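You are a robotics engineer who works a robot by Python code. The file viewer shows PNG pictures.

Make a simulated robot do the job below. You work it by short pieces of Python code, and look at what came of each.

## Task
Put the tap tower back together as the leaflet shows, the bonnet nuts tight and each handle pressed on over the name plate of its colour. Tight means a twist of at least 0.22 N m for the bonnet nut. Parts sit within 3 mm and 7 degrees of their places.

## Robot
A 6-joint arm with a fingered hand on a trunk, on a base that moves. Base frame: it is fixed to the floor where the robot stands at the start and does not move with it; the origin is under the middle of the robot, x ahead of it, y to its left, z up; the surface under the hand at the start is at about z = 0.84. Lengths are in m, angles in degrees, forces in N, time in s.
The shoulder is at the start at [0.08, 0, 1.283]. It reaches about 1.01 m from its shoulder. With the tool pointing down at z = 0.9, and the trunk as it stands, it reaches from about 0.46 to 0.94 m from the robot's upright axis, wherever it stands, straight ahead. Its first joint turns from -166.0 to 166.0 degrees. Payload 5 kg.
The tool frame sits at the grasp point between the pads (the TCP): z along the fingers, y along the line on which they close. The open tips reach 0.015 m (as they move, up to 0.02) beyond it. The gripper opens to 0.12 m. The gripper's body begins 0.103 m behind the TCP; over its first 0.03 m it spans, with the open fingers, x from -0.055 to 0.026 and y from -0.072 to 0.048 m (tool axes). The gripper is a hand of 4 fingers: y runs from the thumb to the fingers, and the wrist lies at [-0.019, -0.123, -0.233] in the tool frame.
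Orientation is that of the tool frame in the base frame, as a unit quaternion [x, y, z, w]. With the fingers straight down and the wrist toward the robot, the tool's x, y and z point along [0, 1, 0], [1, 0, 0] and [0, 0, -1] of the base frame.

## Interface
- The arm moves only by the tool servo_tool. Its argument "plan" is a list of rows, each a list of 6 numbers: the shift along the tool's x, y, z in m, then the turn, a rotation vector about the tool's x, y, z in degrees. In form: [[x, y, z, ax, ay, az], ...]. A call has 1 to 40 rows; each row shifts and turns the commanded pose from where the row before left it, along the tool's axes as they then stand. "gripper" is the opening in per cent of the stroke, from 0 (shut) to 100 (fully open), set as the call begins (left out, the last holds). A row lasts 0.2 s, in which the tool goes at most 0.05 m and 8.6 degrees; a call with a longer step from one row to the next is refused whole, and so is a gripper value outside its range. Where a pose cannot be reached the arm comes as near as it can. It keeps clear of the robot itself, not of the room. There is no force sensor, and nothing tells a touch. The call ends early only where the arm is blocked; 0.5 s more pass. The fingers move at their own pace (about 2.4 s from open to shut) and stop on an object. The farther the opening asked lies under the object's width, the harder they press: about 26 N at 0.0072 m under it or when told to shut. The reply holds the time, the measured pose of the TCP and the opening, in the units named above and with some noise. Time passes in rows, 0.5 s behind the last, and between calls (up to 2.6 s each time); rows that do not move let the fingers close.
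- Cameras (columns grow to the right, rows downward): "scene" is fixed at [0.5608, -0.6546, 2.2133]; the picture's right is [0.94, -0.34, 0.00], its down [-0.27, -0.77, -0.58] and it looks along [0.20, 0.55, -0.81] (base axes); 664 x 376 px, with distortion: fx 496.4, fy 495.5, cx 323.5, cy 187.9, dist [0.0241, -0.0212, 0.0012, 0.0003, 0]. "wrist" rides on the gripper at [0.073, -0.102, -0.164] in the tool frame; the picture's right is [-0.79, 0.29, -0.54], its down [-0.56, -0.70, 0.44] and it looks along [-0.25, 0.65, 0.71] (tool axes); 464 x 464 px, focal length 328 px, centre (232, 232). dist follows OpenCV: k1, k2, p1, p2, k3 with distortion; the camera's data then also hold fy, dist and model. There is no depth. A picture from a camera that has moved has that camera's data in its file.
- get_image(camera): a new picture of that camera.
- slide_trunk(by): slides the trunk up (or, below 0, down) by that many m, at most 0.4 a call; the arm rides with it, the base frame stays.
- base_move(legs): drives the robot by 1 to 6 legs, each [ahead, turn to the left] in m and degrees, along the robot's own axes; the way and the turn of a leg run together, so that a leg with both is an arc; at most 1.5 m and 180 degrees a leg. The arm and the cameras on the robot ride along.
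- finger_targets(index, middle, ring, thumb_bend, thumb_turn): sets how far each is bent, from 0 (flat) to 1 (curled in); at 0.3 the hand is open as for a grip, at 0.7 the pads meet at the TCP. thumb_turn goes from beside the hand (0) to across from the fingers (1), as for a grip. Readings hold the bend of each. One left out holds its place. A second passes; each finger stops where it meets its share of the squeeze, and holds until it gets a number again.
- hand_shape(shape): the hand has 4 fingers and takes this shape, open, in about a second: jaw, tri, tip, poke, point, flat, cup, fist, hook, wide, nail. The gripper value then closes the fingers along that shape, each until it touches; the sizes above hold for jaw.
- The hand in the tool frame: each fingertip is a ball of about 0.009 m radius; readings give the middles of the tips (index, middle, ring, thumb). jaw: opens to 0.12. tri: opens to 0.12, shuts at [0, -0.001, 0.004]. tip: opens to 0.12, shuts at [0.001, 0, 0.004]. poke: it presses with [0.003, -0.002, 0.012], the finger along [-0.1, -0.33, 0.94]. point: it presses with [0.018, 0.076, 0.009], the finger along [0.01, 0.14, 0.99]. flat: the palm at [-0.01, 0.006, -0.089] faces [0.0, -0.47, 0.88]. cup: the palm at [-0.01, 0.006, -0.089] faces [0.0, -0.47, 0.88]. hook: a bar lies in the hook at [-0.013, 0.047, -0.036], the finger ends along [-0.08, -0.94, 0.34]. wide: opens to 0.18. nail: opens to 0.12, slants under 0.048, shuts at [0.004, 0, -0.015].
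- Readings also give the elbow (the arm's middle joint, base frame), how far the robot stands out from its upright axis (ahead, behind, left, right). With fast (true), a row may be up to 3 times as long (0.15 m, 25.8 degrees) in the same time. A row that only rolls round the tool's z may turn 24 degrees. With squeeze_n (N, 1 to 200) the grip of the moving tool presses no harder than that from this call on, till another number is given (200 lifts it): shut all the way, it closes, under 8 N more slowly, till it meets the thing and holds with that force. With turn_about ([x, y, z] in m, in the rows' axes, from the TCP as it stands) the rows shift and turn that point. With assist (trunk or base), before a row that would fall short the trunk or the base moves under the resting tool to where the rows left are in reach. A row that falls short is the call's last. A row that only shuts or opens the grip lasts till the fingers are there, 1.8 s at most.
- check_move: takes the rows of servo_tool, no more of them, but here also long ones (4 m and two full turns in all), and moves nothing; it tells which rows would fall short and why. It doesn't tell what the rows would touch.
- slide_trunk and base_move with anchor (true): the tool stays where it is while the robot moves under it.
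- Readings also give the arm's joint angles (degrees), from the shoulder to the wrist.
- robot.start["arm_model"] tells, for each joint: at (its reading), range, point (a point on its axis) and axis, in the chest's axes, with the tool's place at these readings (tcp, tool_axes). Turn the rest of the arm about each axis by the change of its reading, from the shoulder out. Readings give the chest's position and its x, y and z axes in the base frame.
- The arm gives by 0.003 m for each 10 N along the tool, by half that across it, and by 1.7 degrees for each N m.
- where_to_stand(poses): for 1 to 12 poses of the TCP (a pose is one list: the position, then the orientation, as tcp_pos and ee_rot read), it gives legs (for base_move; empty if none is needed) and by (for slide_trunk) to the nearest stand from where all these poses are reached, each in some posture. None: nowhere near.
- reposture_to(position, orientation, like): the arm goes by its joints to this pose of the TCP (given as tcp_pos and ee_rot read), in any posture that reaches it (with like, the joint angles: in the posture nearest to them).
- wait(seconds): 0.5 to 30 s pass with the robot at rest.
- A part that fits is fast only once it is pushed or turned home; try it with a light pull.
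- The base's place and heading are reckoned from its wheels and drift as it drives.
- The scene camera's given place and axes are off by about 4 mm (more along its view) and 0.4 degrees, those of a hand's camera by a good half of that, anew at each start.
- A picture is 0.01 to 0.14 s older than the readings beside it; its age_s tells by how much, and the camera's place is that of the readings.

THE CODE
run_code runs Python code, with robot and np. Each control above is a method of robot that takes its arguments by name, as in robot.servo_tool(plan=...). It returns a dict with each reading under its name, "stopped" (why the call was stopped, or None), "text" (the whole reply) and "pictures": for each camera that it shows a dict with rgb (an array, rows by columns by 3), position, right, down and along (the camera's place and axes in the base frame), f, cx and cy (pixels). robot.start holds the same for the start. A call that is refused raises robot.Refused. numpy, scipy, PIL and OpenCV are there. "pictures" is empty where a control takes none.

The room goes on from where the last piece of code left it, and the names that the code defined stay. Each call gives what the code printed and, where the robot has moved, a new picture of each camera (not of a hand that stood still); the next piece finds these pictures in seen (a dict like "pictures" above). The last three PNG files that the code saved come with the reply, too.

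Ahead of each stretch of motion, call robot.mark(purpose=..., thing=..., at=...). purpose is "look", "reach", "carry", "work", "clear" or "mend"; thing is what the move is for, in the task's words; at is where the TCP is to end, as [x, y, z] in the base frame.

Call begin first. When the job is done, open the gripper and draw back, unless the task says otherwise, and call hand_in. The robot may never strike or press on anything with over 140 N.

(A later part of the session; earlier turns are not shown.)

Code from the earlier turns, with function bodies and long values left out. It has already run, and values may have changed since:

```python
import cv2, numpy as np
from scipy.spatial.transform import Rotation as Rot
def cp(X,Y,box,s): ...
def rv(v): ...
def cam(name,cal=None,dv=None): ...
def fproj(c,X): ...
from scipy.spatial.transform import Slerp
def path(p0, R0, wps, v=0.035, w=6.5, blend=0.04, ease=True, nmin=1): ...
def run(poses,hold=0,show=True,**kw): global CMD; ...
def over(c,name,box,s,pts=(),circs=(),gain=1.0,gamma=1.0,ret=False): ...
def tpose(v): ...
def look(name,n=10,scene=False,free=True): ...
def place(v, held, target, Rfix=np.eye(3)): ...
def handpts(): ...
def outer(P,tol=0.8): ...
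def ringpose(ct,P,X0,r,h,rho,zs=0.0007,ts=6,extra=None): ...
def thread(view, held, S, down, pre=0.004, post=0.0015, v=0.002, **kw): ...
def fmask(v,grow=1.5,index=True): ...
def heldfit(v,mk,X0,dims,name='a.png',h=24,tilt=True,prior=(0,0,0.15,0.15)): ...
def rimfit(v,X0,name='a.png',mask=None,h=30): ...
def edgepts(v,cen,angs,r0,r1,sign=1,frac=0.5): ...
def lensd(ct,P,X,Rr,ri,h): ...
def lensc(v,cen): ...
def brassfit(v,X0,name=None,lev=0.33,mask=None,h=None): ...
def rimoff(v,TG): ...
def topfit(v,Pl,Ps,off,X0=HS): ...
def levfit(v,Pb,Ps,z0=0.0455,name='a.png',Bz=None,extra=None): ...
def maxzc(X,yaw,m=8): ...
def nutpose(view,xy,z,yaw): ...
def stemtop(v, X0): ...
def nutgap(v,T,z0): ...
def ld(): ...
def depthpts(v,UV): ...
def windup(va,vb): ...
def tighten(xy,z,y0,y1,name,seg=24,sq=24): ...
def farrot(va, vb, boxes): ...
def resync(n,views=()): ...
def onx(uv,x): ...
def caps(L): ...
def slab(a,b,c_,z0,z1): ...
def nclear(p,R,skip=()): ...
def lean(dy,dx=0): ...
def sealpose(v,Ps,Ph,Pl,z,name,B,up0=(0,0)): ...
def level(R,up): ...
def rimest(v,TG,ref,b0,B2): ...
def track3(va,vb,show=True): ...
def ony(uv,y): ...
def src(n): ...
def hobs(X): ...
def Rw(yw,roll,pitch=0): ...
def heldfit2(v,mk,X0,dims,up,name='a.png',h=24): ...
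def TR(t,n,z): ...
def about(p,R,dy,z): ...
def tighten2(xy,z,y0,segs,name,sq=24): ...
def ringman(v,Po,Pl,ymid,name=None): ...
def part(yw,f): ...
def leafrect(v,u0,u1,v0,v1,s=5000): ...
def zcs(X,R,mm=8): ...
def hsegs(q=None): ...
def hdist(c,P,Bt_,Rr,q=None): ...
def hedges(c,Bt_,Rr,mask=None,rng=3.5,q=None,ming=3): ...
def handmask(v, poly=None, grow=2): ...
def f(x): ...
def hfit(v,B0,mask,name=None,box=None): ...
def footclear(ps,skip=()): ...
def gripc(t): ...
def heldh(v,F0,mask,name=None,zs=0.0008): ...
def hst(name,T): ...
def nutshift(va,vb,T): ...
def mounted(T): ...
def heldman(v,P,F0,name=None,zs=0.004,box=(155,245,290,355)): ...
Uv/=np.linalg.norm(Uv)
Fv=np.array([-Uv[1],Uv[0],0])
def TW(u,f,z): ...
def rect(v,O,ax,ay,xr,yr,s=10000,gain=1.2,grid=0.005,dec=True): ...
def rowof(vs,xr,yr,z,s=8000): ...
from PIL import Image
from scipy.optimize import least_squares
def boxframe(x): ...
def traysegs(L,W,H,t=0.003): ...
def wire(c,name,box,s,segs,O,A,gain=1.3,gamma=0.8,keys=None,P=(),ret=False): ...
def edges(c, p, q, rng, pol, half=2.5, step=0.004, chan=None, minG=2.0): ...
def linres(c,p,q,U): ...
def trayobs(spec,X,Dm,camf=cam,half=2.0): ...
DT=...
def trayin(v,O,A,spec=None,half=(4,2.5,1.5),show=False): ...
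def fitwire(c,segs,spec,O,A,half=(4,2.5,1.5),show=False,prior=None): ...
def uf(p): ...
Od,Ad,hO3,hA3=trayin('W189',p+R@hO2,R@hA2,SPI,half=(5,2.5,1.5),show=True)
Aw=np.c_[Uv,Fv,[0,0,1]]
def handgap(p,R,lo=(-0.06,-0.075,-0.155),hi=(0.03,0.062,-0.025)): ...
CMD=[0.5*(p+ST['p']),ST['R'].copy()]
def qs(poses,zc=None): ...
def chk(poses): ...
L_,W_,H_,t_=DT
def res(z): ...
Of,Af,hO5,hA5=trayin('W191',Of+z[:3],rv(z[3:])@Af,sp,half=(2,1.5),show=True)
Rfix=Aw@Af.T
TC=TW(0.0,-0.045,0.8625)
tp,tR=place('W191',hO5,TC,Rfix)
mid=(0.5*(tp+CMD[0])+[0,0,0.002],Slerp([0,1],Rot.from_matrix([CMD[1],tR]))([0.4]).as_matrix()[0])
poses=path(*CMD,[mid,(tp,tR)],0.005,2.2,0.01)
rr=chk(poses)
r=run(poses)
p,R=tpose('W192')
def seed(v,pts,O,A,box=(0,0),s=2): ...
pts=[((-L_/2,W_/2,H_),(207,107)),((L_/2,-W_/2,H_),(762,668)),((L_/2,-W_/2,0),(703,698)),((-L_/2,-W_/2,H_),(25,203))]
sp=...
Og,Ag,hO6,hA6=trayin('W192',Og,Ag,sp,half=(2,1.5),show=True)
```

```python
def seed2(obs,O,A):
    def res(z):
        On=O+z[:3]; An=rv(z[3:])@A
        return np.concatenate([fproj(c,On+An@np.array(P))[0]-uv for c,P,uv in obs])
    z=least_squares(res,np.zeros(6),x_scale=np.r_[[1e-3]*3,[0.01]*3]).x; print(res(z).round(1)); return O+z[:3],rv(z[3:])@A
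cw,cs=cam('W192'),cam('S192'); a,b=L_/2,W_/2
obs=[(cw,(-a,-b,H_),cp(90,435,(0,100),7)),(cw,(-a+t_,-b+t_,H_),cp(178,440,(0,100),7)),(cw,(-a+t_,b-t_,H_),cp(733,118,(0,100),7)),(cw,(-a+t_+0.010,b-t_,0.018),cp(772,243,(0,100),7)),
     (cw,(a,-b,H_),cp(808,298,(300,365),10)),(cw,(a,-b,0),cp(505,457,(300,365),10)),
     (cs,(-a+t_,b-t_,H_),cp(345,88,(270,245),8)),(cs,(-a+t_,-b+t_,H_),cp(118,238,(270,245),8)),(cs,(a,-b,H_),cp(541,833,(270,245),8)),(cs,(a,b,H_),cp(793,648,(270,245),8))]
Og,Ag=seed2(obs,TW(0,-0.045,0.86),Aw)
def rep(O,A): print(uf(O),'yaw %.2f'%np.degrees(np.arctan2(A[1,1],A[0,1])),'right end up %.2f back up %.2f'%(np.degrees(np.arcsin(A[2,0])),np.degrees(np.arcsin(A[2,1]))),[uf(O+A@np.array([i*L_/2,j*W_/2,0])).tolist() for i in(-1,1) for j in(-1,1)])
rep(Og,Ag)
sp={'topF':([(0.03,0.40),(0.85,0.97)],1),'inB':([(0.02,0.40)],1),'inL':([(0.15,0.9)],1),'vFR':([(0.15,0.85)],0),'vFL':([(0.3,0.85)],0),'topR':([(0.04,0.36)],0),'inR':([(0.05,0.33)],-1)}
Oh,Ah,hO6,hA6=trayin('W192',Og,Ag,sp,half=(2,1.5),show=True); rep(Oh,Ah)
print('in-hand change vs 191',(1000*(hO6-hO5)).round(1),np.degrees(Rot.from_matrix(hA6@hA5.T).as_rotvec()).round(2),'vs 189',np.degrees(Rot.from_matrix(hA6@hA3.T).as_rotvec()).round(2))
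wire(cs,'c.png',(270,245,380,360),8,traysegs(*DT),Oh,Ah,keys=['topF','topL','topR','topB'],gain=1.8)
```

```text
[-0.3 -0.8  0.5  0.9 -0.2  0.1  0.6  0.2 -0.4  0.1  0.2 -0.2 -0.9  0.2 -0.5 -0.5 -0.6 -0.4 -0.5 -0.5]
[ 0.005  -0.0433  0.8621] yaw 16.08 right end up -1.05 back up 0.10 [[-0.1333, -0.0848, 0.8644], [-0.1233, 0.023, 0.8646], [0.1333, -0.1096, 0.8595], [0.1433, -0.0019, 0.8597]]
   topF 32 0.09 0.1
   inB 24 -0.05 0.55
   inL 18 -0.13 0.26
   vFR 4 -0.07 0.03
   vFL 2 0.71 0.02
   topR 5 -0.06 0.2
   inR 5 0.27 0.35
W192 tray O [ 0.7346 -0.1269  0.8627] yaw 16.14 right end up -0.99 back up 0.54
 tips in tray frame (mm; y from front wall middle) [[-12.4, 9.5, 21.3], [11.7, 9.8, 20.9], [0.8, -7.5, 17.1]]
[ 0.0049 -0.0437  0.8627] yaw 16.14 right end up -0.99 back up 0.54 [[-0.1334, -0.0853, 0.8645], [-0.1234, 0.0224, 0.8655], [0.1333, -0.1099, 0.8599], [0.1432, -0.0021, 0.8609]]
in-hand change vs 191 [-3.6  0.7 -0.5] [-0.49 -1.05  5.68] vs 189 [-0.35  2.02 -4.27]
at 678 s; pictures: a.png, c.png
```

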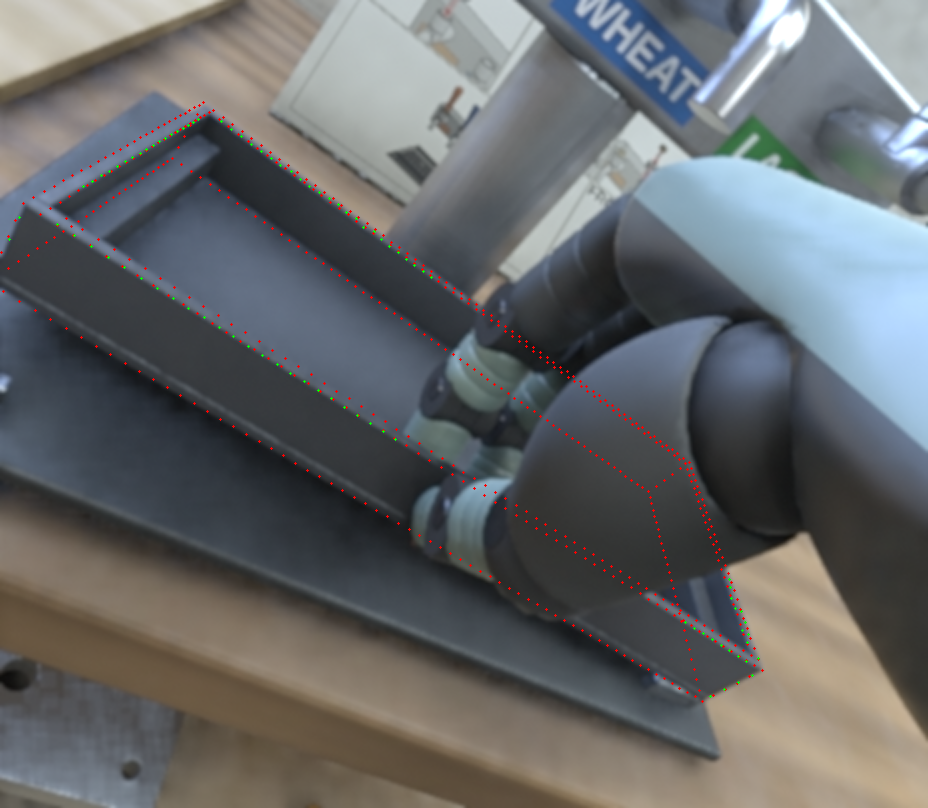

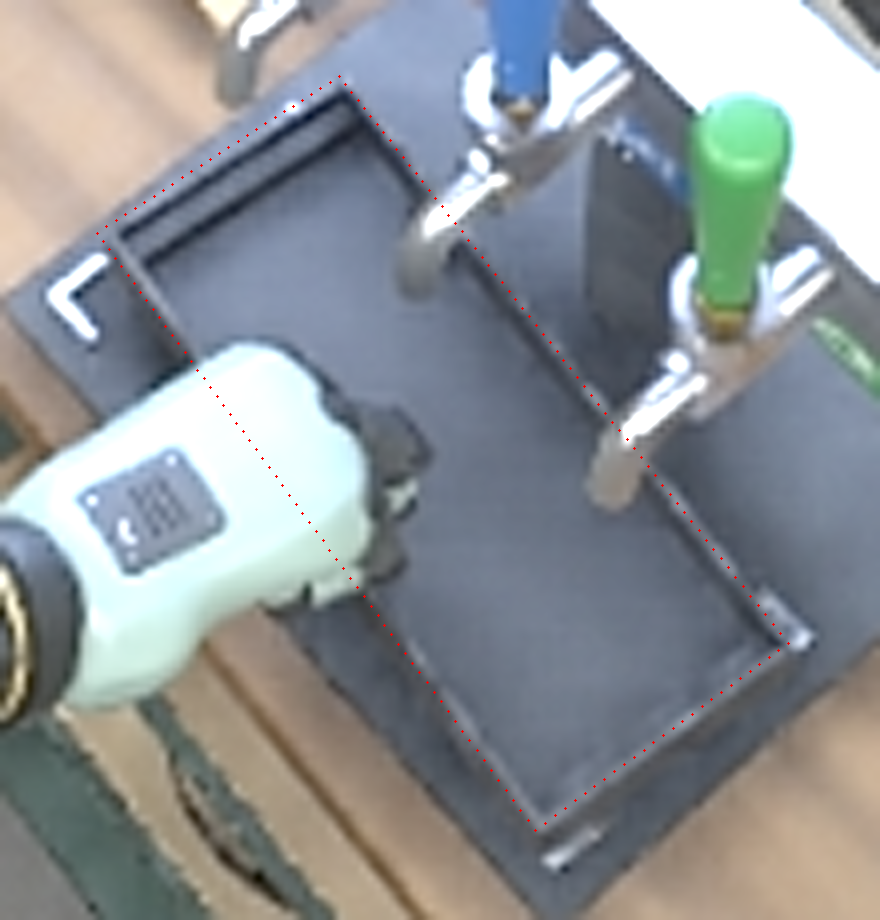

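```python
Am=Slerp([0,1],Rot.from_matrix([Ag,Ah]))([0.5]).as_matrix()[0]; Om=0.5*(Og+Oh)
p,R=tpose('W192'); hO6=R.T@(Om-p); hA6=R.T@Am
Rfix=Aw@Am.T
TC=TW(0.0,-0.045,0.8605)
tp,tR=place('W192',hO6,TC,Rfix); print(uf(tp),uf(CMD[0]),np.degrees(Rot.from_matrix(Rfix).as_rotvec()))
poses=path(*CMD,[(tp,tR)],0.003,1.3,0.01)
print(len(poses),min(handgap(p,R) for p,R in poses))
r=run(poses)
print(r['fingertips'])
w=look('193',scene=True,free=False)
p,R=tpose('W193')
Oi,Ai,hO7,hA7=trayin('W193',p+R@hO6,R@hA6,sp,half=(5,3,1.5),show=True); rep(Oi,Ai)
print('in-hand change',(1000*(hO7-hO6)).round(1),np.degrees(Rot.from_matrix(hA7@hA6.T).as_rotvec()).round(2))
wire(cam('S193'),'c.png',(270,245,380,360),8,traysegs(*DT),Oi,Ai,keys=['topF','topL','topR','topB'],gain=1.8)
```

```text
[-0.0032 -0.0996  0.8852] [-0.0028 -0.098   0.8868] [-1.0676 -0.0209  5.2906]
7 0.013
t 679.9 stop None tcp [ 0.6821 -0.1403  0.8836] yaw 19.1 z [ 0.3377  0.0972 -0.9362] w 0.0 q [92.8, 15.2, 0.0, 62.4, 59.8, -68.1, -92.4] zc 1.5531
  rows 7 meas-cmd mm [ 2.5 -0.6 -1.6] deg [ 0.26 -0.08  0.06] tips [0.0121, 0.0094, 0.0039] [-0.0002, -0.0082, 0.0038]
[[0.0121, 0.0094, 0.0039], [-0.0116, 0.009, 0.0043], [-0.0336, -0.0043, -0.078], [-0.0002, -0.0082, 0.0038]]
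  look 193 fused-cmd [ 2.1 -0.7 -1.9] cam-tcp [-0.7 -0.2 -0.6]
   topF 32 0.11 0.12
   inB 24 -0.01 0.49
   inL 18 -0.23 0.33
   vFR 4 -0.07 0.08
   vFL 3 0.52 0.04
   topR 5 0.11 0.16
   inR 7 0.0 0.07
W193 tray O [ 0.7318 -0.1228  0.8619] yaw 18.98 right end up -0.90 back up 0.96
 tips in tray frame (mm; y from front wall middle) [[-12.0, 9.6, 21.3], [11.7, 9.3, 21.6], [0.4, -7.0, 15.9]]
[ 0.     -0.0449  0.8619] yaw 18.98 right end up -0.90 back up 0.96 [[-0.136, -0.0933, 0.8631], [-0.1314, 0.0148, 0.8649], [0.1315, -0.1046, 0.8589], [0.1361, 0.0036, 0.8607]]
in-hand change [-1.3 -0.  -0.6] [-0.58 -0.09  2.3 ]
at 680 s; pictures: scene, wrist, a.png, c.png
```

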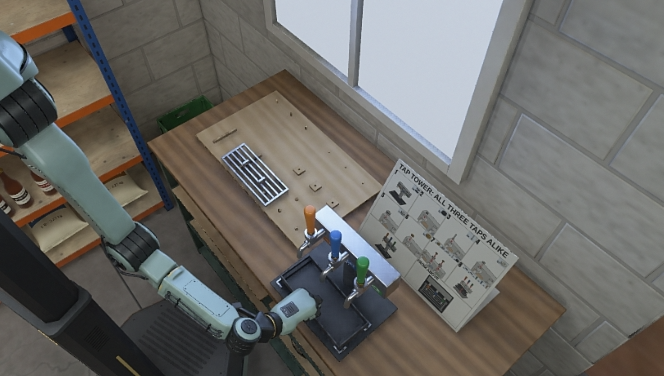

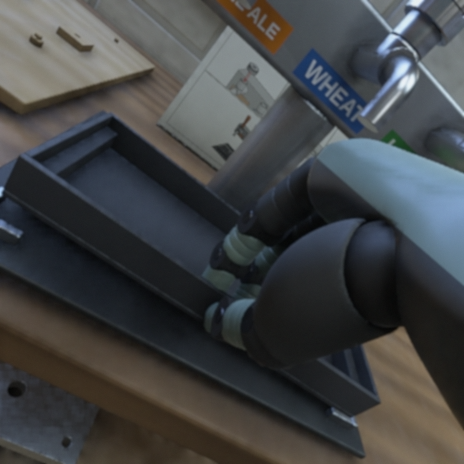

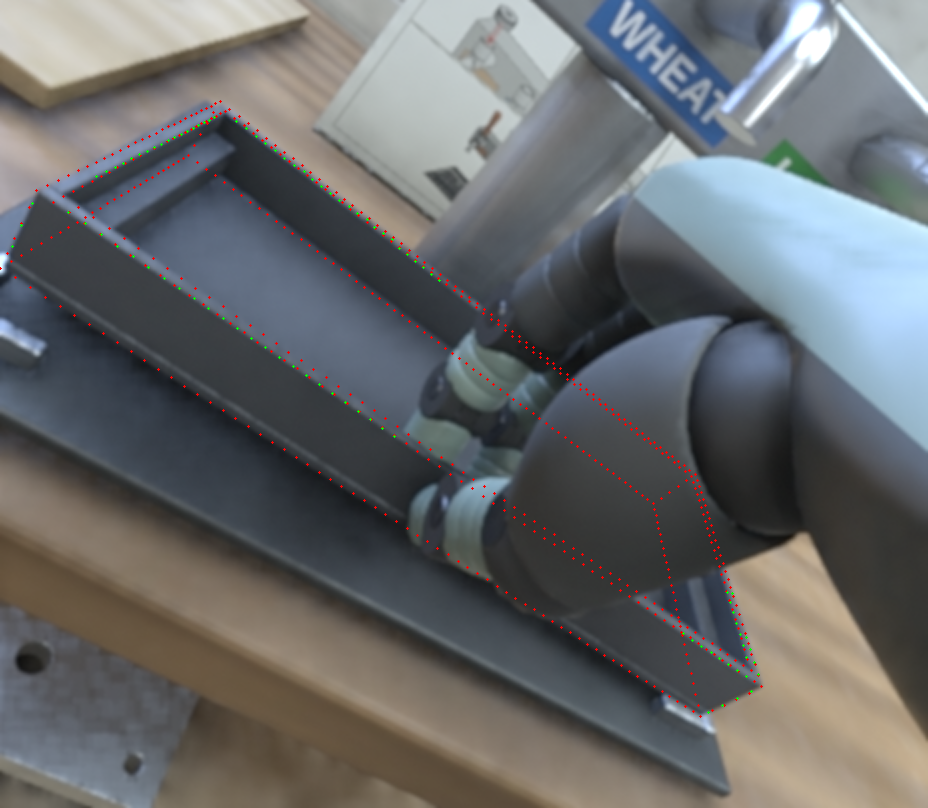

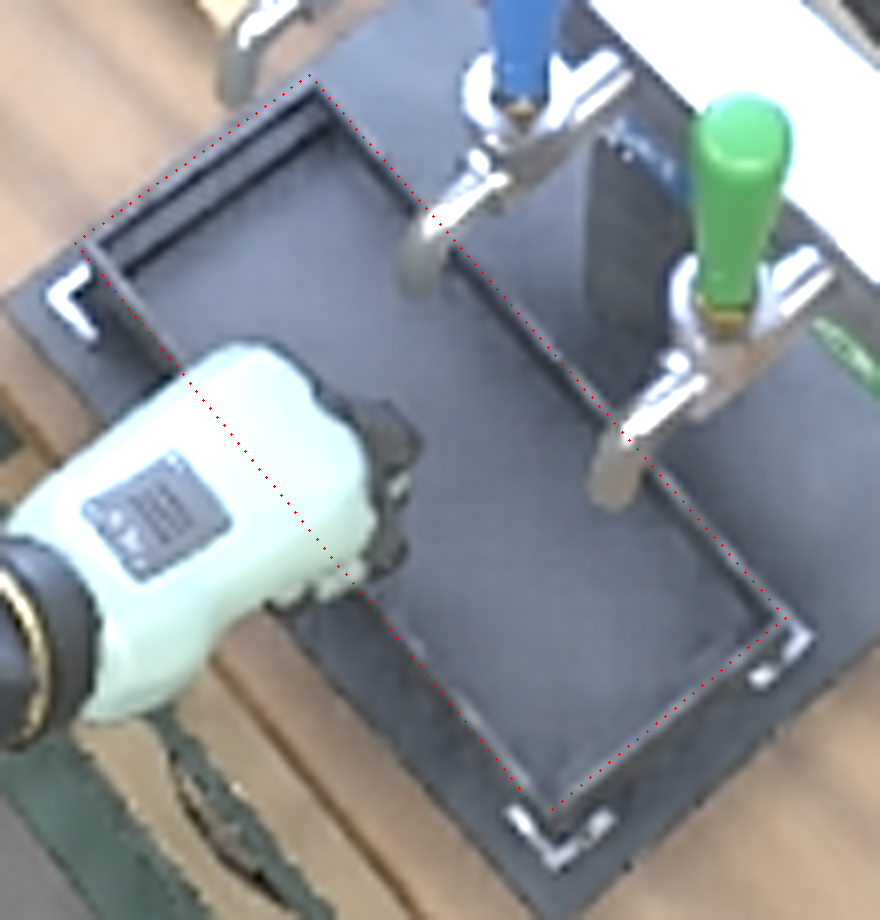

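```python
def corners4(v,z,s=5000,gain=1.5,hw=0.028):
    rows=[]
    for fc in(0.009,-0.099):
        rows.append(np.hstack([rect(v,TW(0,0,z if np.isscalar(z) else z[(uc>0)*2+(fc>0)]),Uv,Fv,(uc-hw,uc+hw),(fc-hw,fc+hw),s=s,gain=gain)[:int(2*hw*s)-1,:int(2*hw*s)-1] for uc in(-0.134,0.134)]))
    return np.vstack(rows)
zt=[(Oi+Ai@np.array([i*L_/2,j*W_/2,H_]))[2] for i in(-1,1) for j in(-1,1)]
Image.fromarray(corners4('S190',0.856,s=8000,gain=1.1)).save('a.png')
Image.fromarray(corners4('S193',zt,s=8000,gain=1.8)).save('b.png')
Image.fromarray(np.hstack([rect('W193',TW(0,0,0.856),Uv,Fv,(uc-0.035,uc+0.035),(-0.125,-0.06),s=7000,gain=1.5)[:450,:485] for uc in(-0.125,0.125)])).save('c.png')
```

```text
at 680 s; pictures: a.png, b.png, c.png
```

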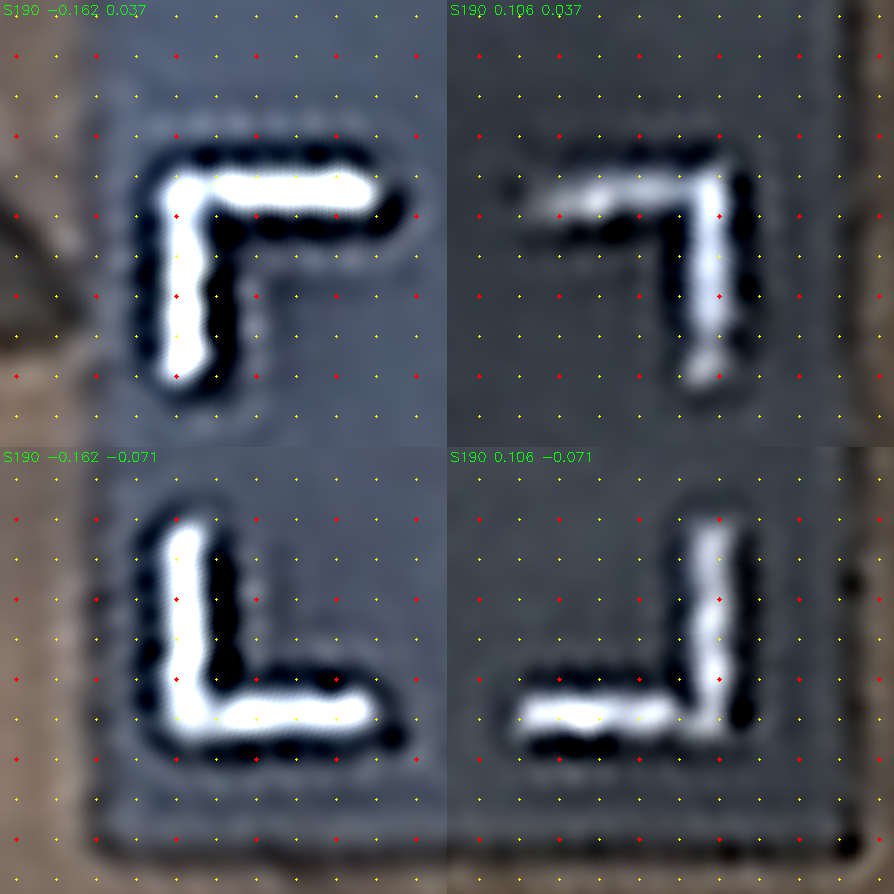

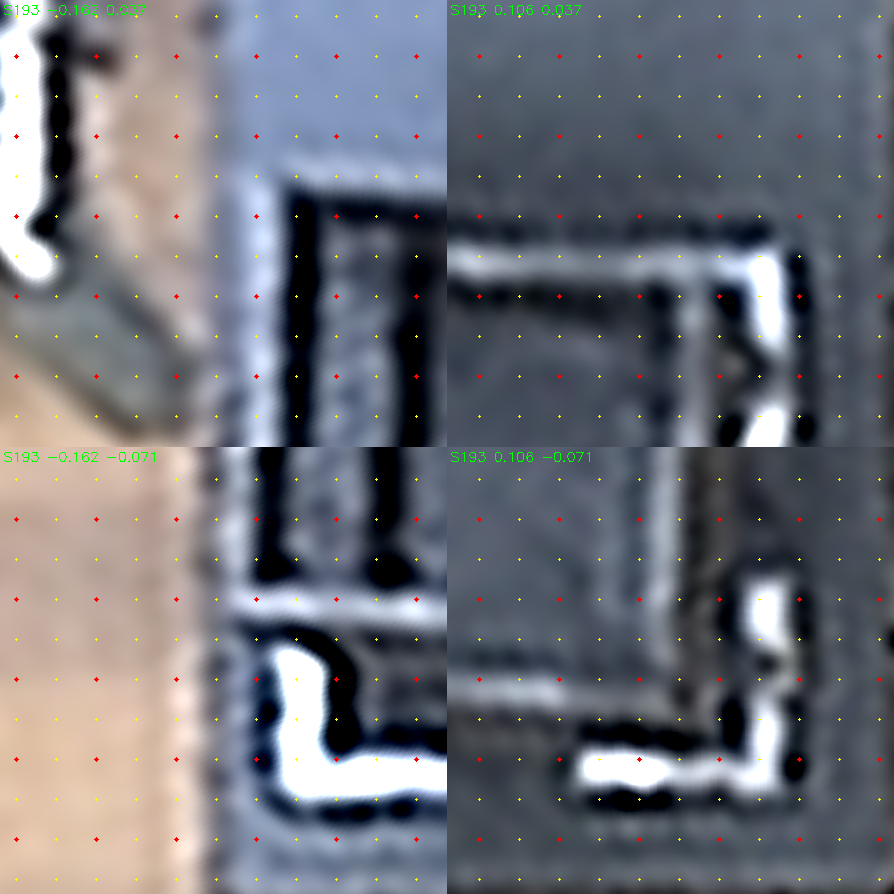

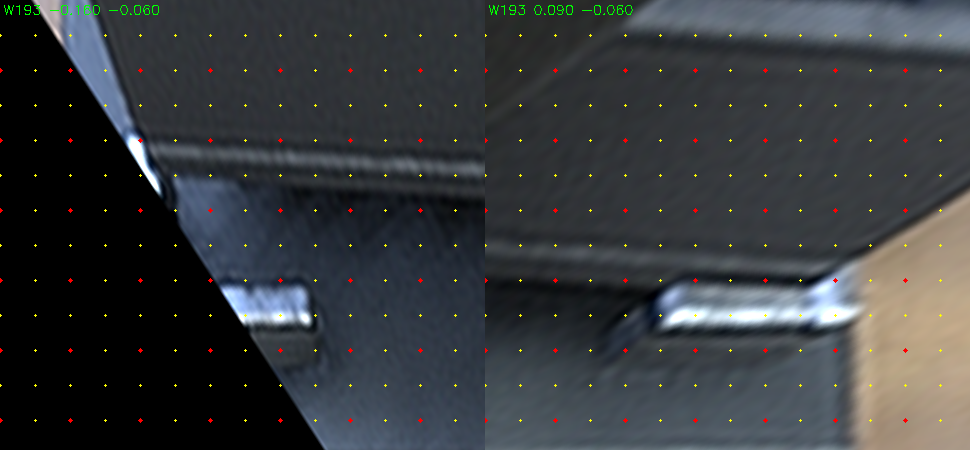

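```python
p,R=tpose('W193')
Oe_=Oi+Uv*0.001+Fv*0.0007; hOx=R.T@(Oe_-p)
Rfix=rv([0,0,np.radians(2.9)])@rv(-Fv*np.radians(0.6))
An=Rfix@Ai; print('pred tilt',np.degrees(np.arcsin(An[2,:2])))
t1=place('W193',hOx,TW(0,-0.0455,0.8612),Rfix); t2=place('W193',hOx,TW(0,-0.0455,0.8488),Rfix)
poses=path(*CMD,[t1],0.003,1.0,0.01,ease=False)
poses+=[poses[-1]]+path(*t1,[t2],0.0028,1.0,0.01,ease=False)
print(len(poses),uf(t2[0]))
robot.mark(purpose='carry',thing='drip tray',at=t2[0].tolist())
r=run(poses)
print(r['fingertips'])
w=look('194',scene=True,free=False)
p,R=tpose('W194')
Oj,Aj,hO8,hA8=trayin('W194',p+R@hO7,R@hA7,sp,half=(5,3,1.5),show=True); rep(Oj,Aj)
print('in-hand change',(1000*(hO8-hO7)).round(1),np.degrees(Rot.from_matrix(hA8@hA7.T).as_rotvec()).round(2))
over(cam('S194'),'c.png',(270,245,380,360),8,gain=1.8,gamma=0.8)
Image.fromarray(np.clip(w['rgb']*1.6,0,255).astype(np.uint8)).resize((928,928),Image.LANCZOS).save('b.png')
```

```text
pred tilt [-0.3007  0.9819]
9 [-0.0018 -0.1011  0.872 ]
t 682.1 stop None tcp [ 0.6811 -0.1436  0.8769] yaw 22.3 z [ 0.3446  0.1065 -0.9327] w 0.0 q [93.3, 17.3, 0.0, 57.7, 60.9, -69.4, -97.3] zc 1.5534
  rows 9 meas-cmd mm [ 2.3 -2.   4.9] deg [ 0.34 -0.57  0.08] tips [0.0121, 0.0094, 0.0039] [-0.0002, -0.0082, 0.0038]
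[[0.0121, 0.0094, 0.0039], [-0.0115, 0.009, 0.0034], [-0.0336, -0.0043, -0.078], [-0.0002, -0.0082, 0.0038]]
  look 194 fused-cmd [ 2.8 -1.8  4.5] cam-tcp [ 1.1  0.3 -0.8]
   topF 32 -0.01 0.11
   inL 18 -0.0 0.03
   topR 5 -0.11 0.66
W194 tray O [ 0.7322 -0.124   0.8516] yaw 21.33 right end up -0.61 back up -1.51
 tips in tray frame (mm; y from front wall middle) [[-12.7, 7.4, 23.0], [10.9, 7.0, 24.3], [-0.0, -8.8, 16.9]]
[ 0.0014 -0.0449  0.8516] yaw 21.33 right end up -0.61 back up -1.51 [[-0.1326, -0.0988, 0.8544], [-0.1325, 0.0094, 0.8516], [0.1352, -0.0993, 0.8516], [0.1353, 0.009, 0.8487]]
in-hand change [-0.9 -0.5  4. ] [2.86 0.25 0.65]
at 682 s; pictures: scene, wrist, a.png, c.png, b.png
```

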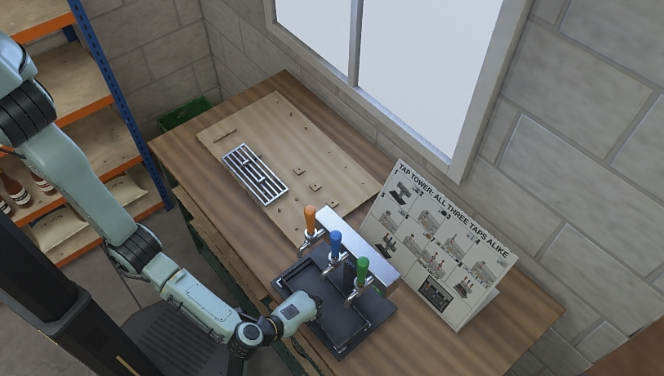

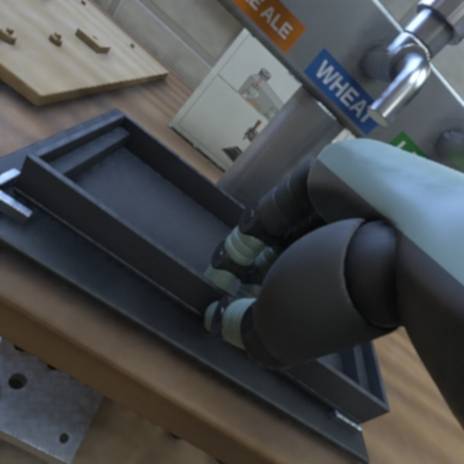

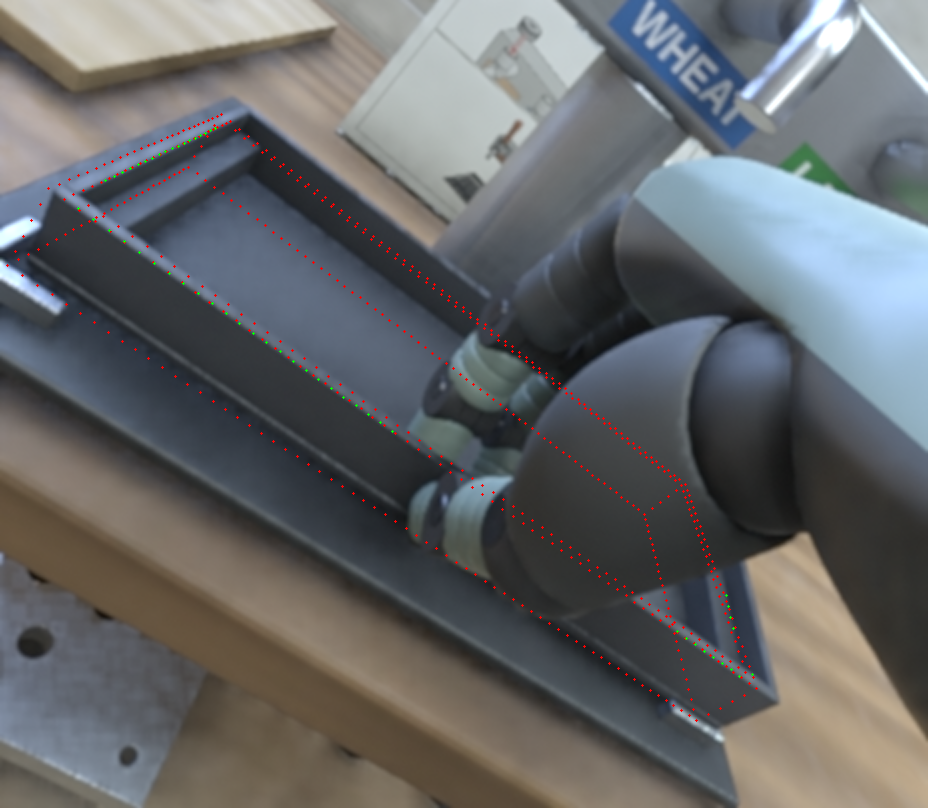

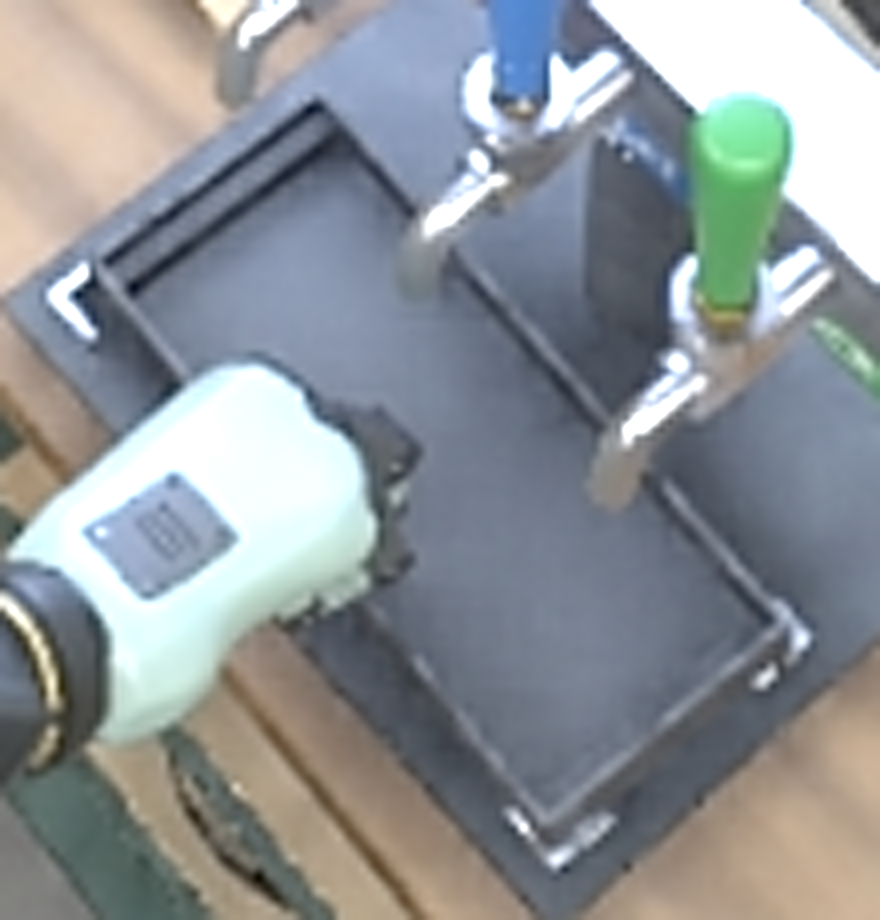

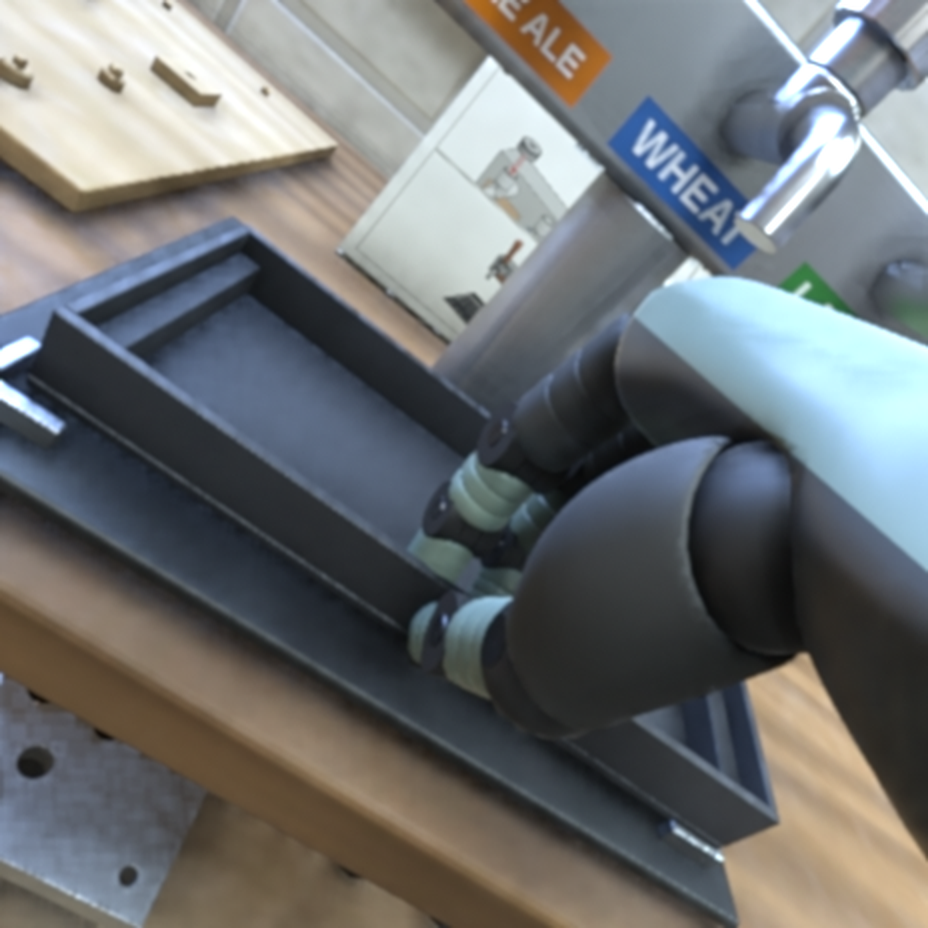

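```python
cw,cs=cam('W194'),cam('S194')
over(cw,'a.png',(0,100,140,240),7,gain=2.2,gamma=0.8)
over(cw,'b.png',(310,360,410,450),10,gain=1.8,gamma=0.8)
```

```text
at 682 s; pictures: a.png, b.png
```

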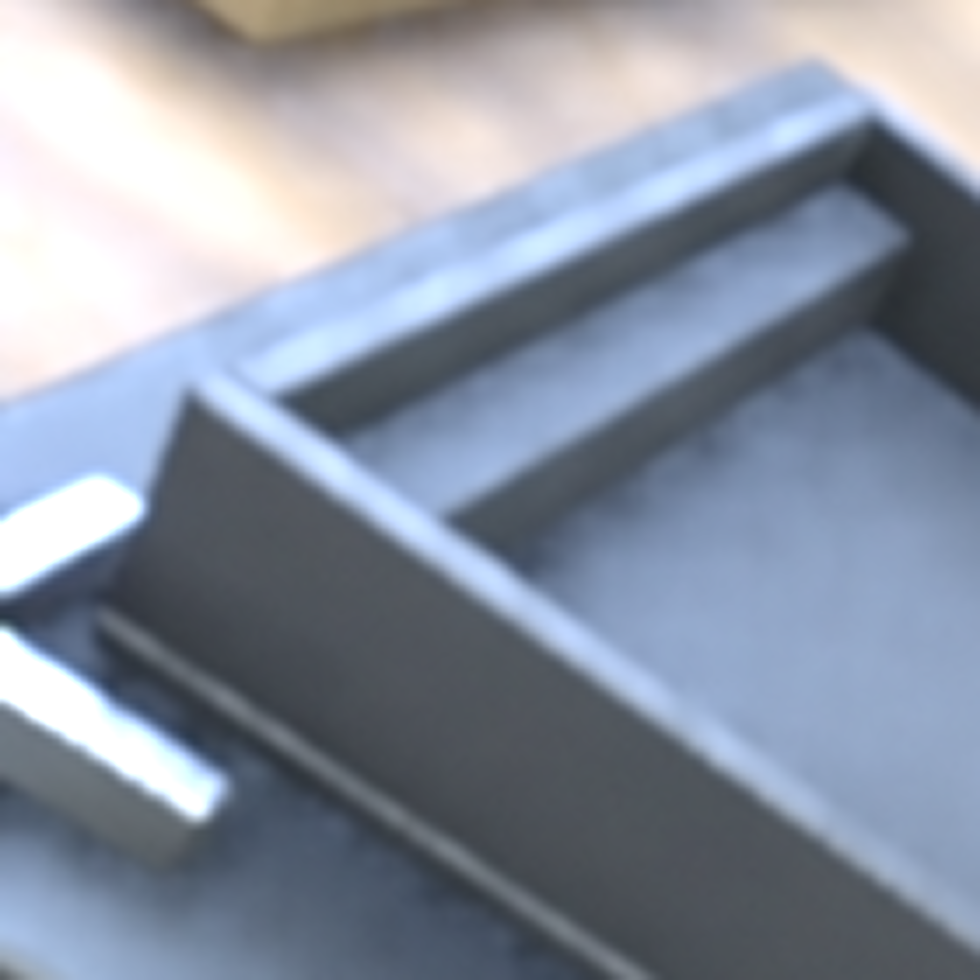

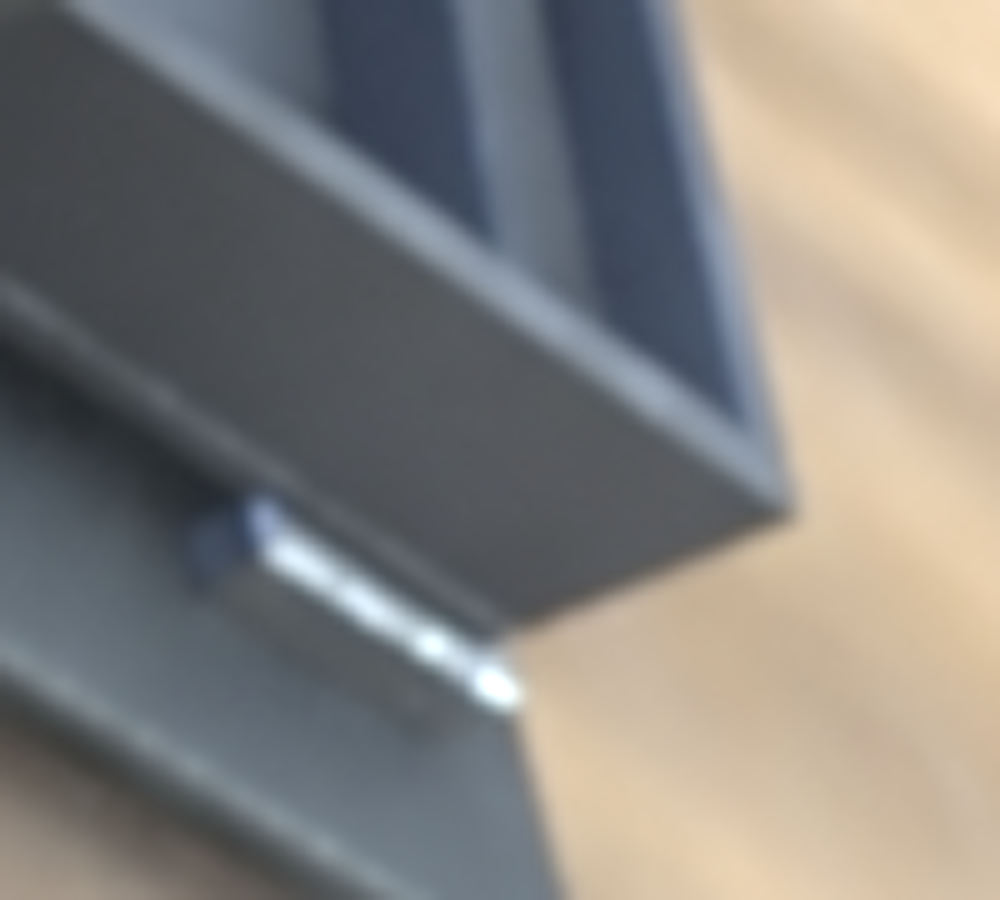

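```python
a,b=L_/2,W_/2
obs=[(cw,(-a,-b,H_),cp(190,385,(0,100),7)),(cw,(-a+t_,-b+t_,H_),cp(277,398,(0,100),7)),(cw,(-a+t_,b-t_,H_),cp(875,112,(0,100),7)),(cw,(-a+t_+0.010,b-t_,0.018),cp(915,238,(0,100),7)),(cw,(-a,-b,0.0035),cp(97,615,(0,100),7)),
     (cw,(a,-b,H_),cp(800,520,(310,360),10)),(cw,(a,-b,0),cp(478,648,(310,360),10)),(cw,(a-t_,-b+t_,H_),cp(748,432,(310,360),10)),
     (cs,(-a+t_,b-t_,H_),cp(320,98,(270,245),8)),(cs,(-a+t_,-b+t_,H_),cp(98,262,(270,245),8)),(cs,(a-0.002,-b+0.002,H_),cp(545,820,(270,245),8)),(cs,(a-0.002,b-0.002,H_),cp(783,617,(270,245),8))]
Oj,Aj=seed2(obs,TW(0,-0.045,0.86),Aw); rep(Oj,Aj)
Ok,Ak,hO8,hA8=trayin('W194',Oj,Aj,sp,half=(2,1.5),show=True); rep(Ok,Ak)
zt=[(Ok+Ak@np.array([i*L_/2,j*W_/2,H_]))[2] for i in(-1,1) for j in(-1,1)]
Image.fromarray(corners4('S194',zt,s=8000,gain=1.8)).save('b.png')
Image.fromarray(np.hstack([rect('W194',TW(0,0,0.856),Uv,Fv,(uc-0.035,uc+0.035),(-0.125,-0.06),s=7000,gain=1.5)[:450,:485] for uc in(-0.125,0.125)])).save('c.png')
```

```text
[-0.1 -0.   0.   0.7  0.1  0.3  0.1 -0.3  0.1 -0.7  0.  -0.3  0.3  0.3 -0.3 -0.2 -0.9  0.4 -0.1  0.1 -0.2 -0.1 -0.5  0.7]
[ 0.0043 -0.0447  0.8593] yaw 18.60 right end up 1.41 back up 4.32 [[-0.132, -0.0918, 0.8519], [-0.1268, 0.016, 0.8601], [0.1353, -0.1054, 0.8585], [0.1406, 0.0024, 0.8666]]
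   topF 32 0.12 0.15
   inB 24 -0.03 0.53
   inL 18 -0.2 0.23
   vFR 4 -0.07 0.05
   vFL 3 0.58 0.07
   topR 7 0.07 0.1
   inR 7 0.01 0.05
W194 tray O [ 0.7335 -0.1264  0.8595] yaw 18.46 right end up 1.62 back up 4.89
 tips in tray frame (mm; y from front wall middle) [[-12.3, 8.5, 20.4], [11.3, 9.4, 20.8], [1.0, -7.6, 15.6]]
[ 0.004  -0.0446  0.8595] yaw 18.46 right end up 1.62 back up 4.89 [[-0.1324, -0.0912, 0.8511], [-0.1269, 0.0165, 0.8604], [0.1349, -0.1056, 0.8587], [0.1404, 0.0021, 0.868]]
at 682 s; pictures: a.png, b.png, c.png
```

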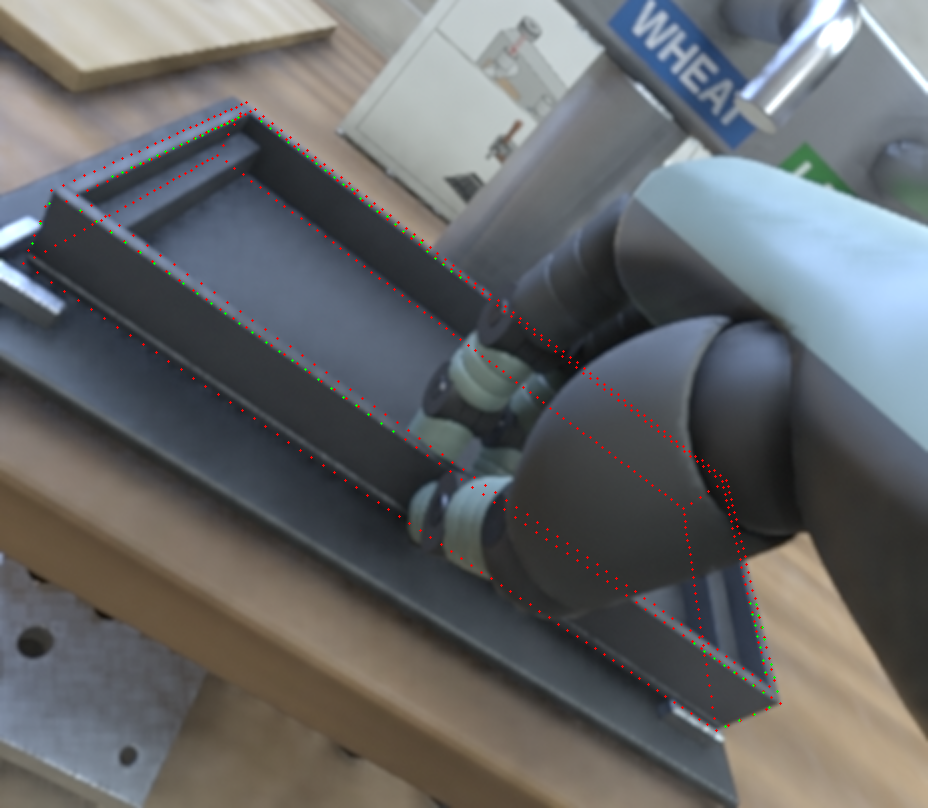

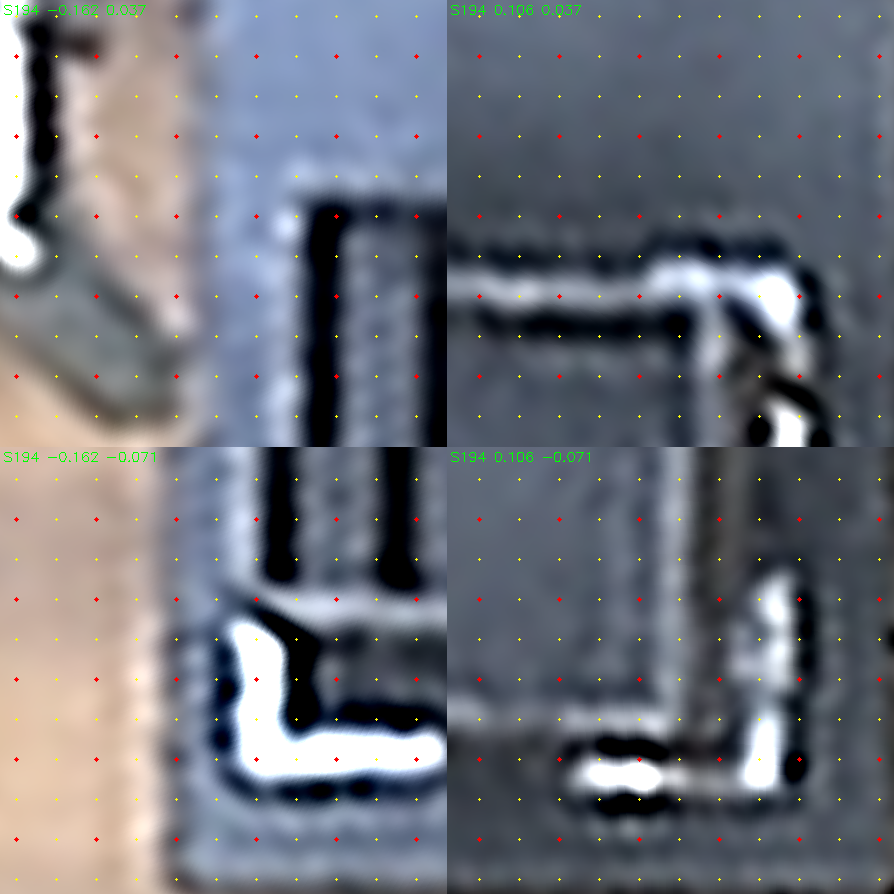

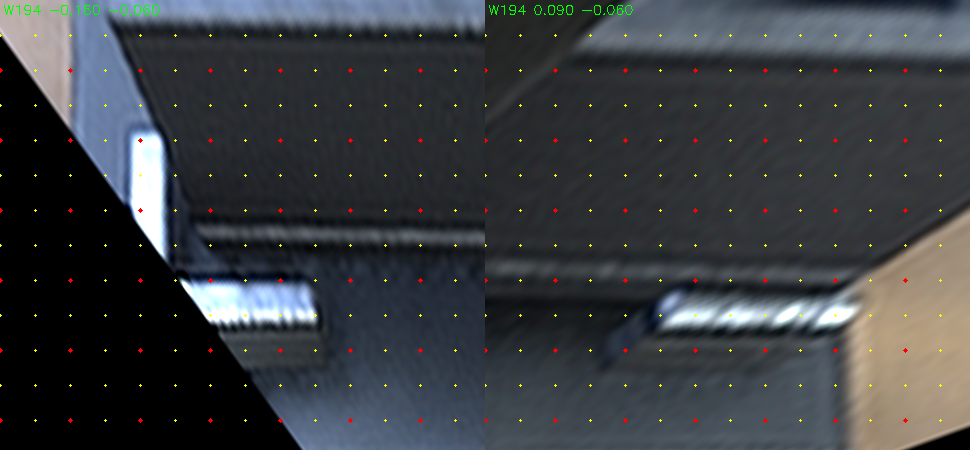

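```python
Rfix=rv([0,0,np.radians(2.3)])@rv(Fv*np.radians(0.8))
print('pred tilt',np.degrees(np.arcsin((Rfix@Ak)[2,:2])))
t=(CMD[0]+[0,0,0.018]-Uv*0.001,Rfix@CMD[1])
t0=(CMD[0]+[0,0,0.013],CMD[1])
poses=path(*CMD,[t0],0.005,1.0,0.01,ease=False)+path(*t0,[t],0.003,0.8,0.01,ease=False)
print(len(poses),min(handgap(p,R) for p,R in poses))
robot.mark(purpose='mend',thing='drip tray',at=t[0].tolist())
r=run(poses,hold=1)
print(r['fingertips'])
w=look('195',scene=True,free=False)
p,R=tpose('W195')
Ol,Al,hO9,hA9=trayin('W195',p+R@(0.5*(hO7+hO8)),R@Slerp([0,1],Rot.from_matrix([hA7,hA8]))([0.5]).as_matrix()[0],sp,half=(8,5,3,1.5),show=True); rep(Ol,Al)
wire(cam('S195'),'c.png',(270,245,380,360),8,traysegs(*DT),Ol,Al,keys=['topF','topL','topR','topB'],gain=1.8)
```

```text
pred tilt [0.825  4.8478]
7 0.014
t 684.0 stop None tcp [ 0.681 -0.142  0.89 ] yaw 24.1 z [ 0.3275  0.1321 -0.9356] w 0.0 q [93.4, 18.0, 0.0, 59.1, 59.8, -73.0, -95.6] zc 1.552
  rows 8 meas-cmd mm [ 2.5 -1.3 -0. ] deg [ 0.4  -0.09 -0.04] tips [0.0121, 0.0094, 0.0039] [0.0029, -0.0079, 0.0047]
[[0.0121, 0.0094, 0.0039], [-0.0086, 0.0079, 0.0053], [-0.0336, -0.0043, -0.078], [0.0029, -0.0079, 0.0047]]
  look 195 fused-cmd [ 2.2 -1.5 -1.5] cam-tcp [-0.6 -0.3 -2.9]
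   topF 32 0.11 0.17
   inB 24 0.07 0.13
   inL 18 -0.22 0.24
   vFR 4 -0.07 0.06
   vFL 3 0.71 0.01
   topR 6 0.1 0.03
   inR 7 -0.02 0.06
W195 tray O [ 0.7295 -0.1197  0.8696] yaw 20.05 right end up -2.64 back up 3.82
 tips in tray frame (mm; y from front wall middle) [[-9.3, 9.3, 21.0], [11.5, 9.6, 20.3], [1.2, -6.4, 15.7]]
[-0.0037 -0.0459  0.8696] yaw 20.05 right end up -2.64 back up 3.82 [[-0.1387, -0.0972, 0.8722], [-0.1362, 0.0108, 0.8794], [0.1288, -0.1026, 0.8599], [0.1313, 0.0053, 0.8671]]
at 684 s; pictures: scene, wrist, a.png, c.png
```

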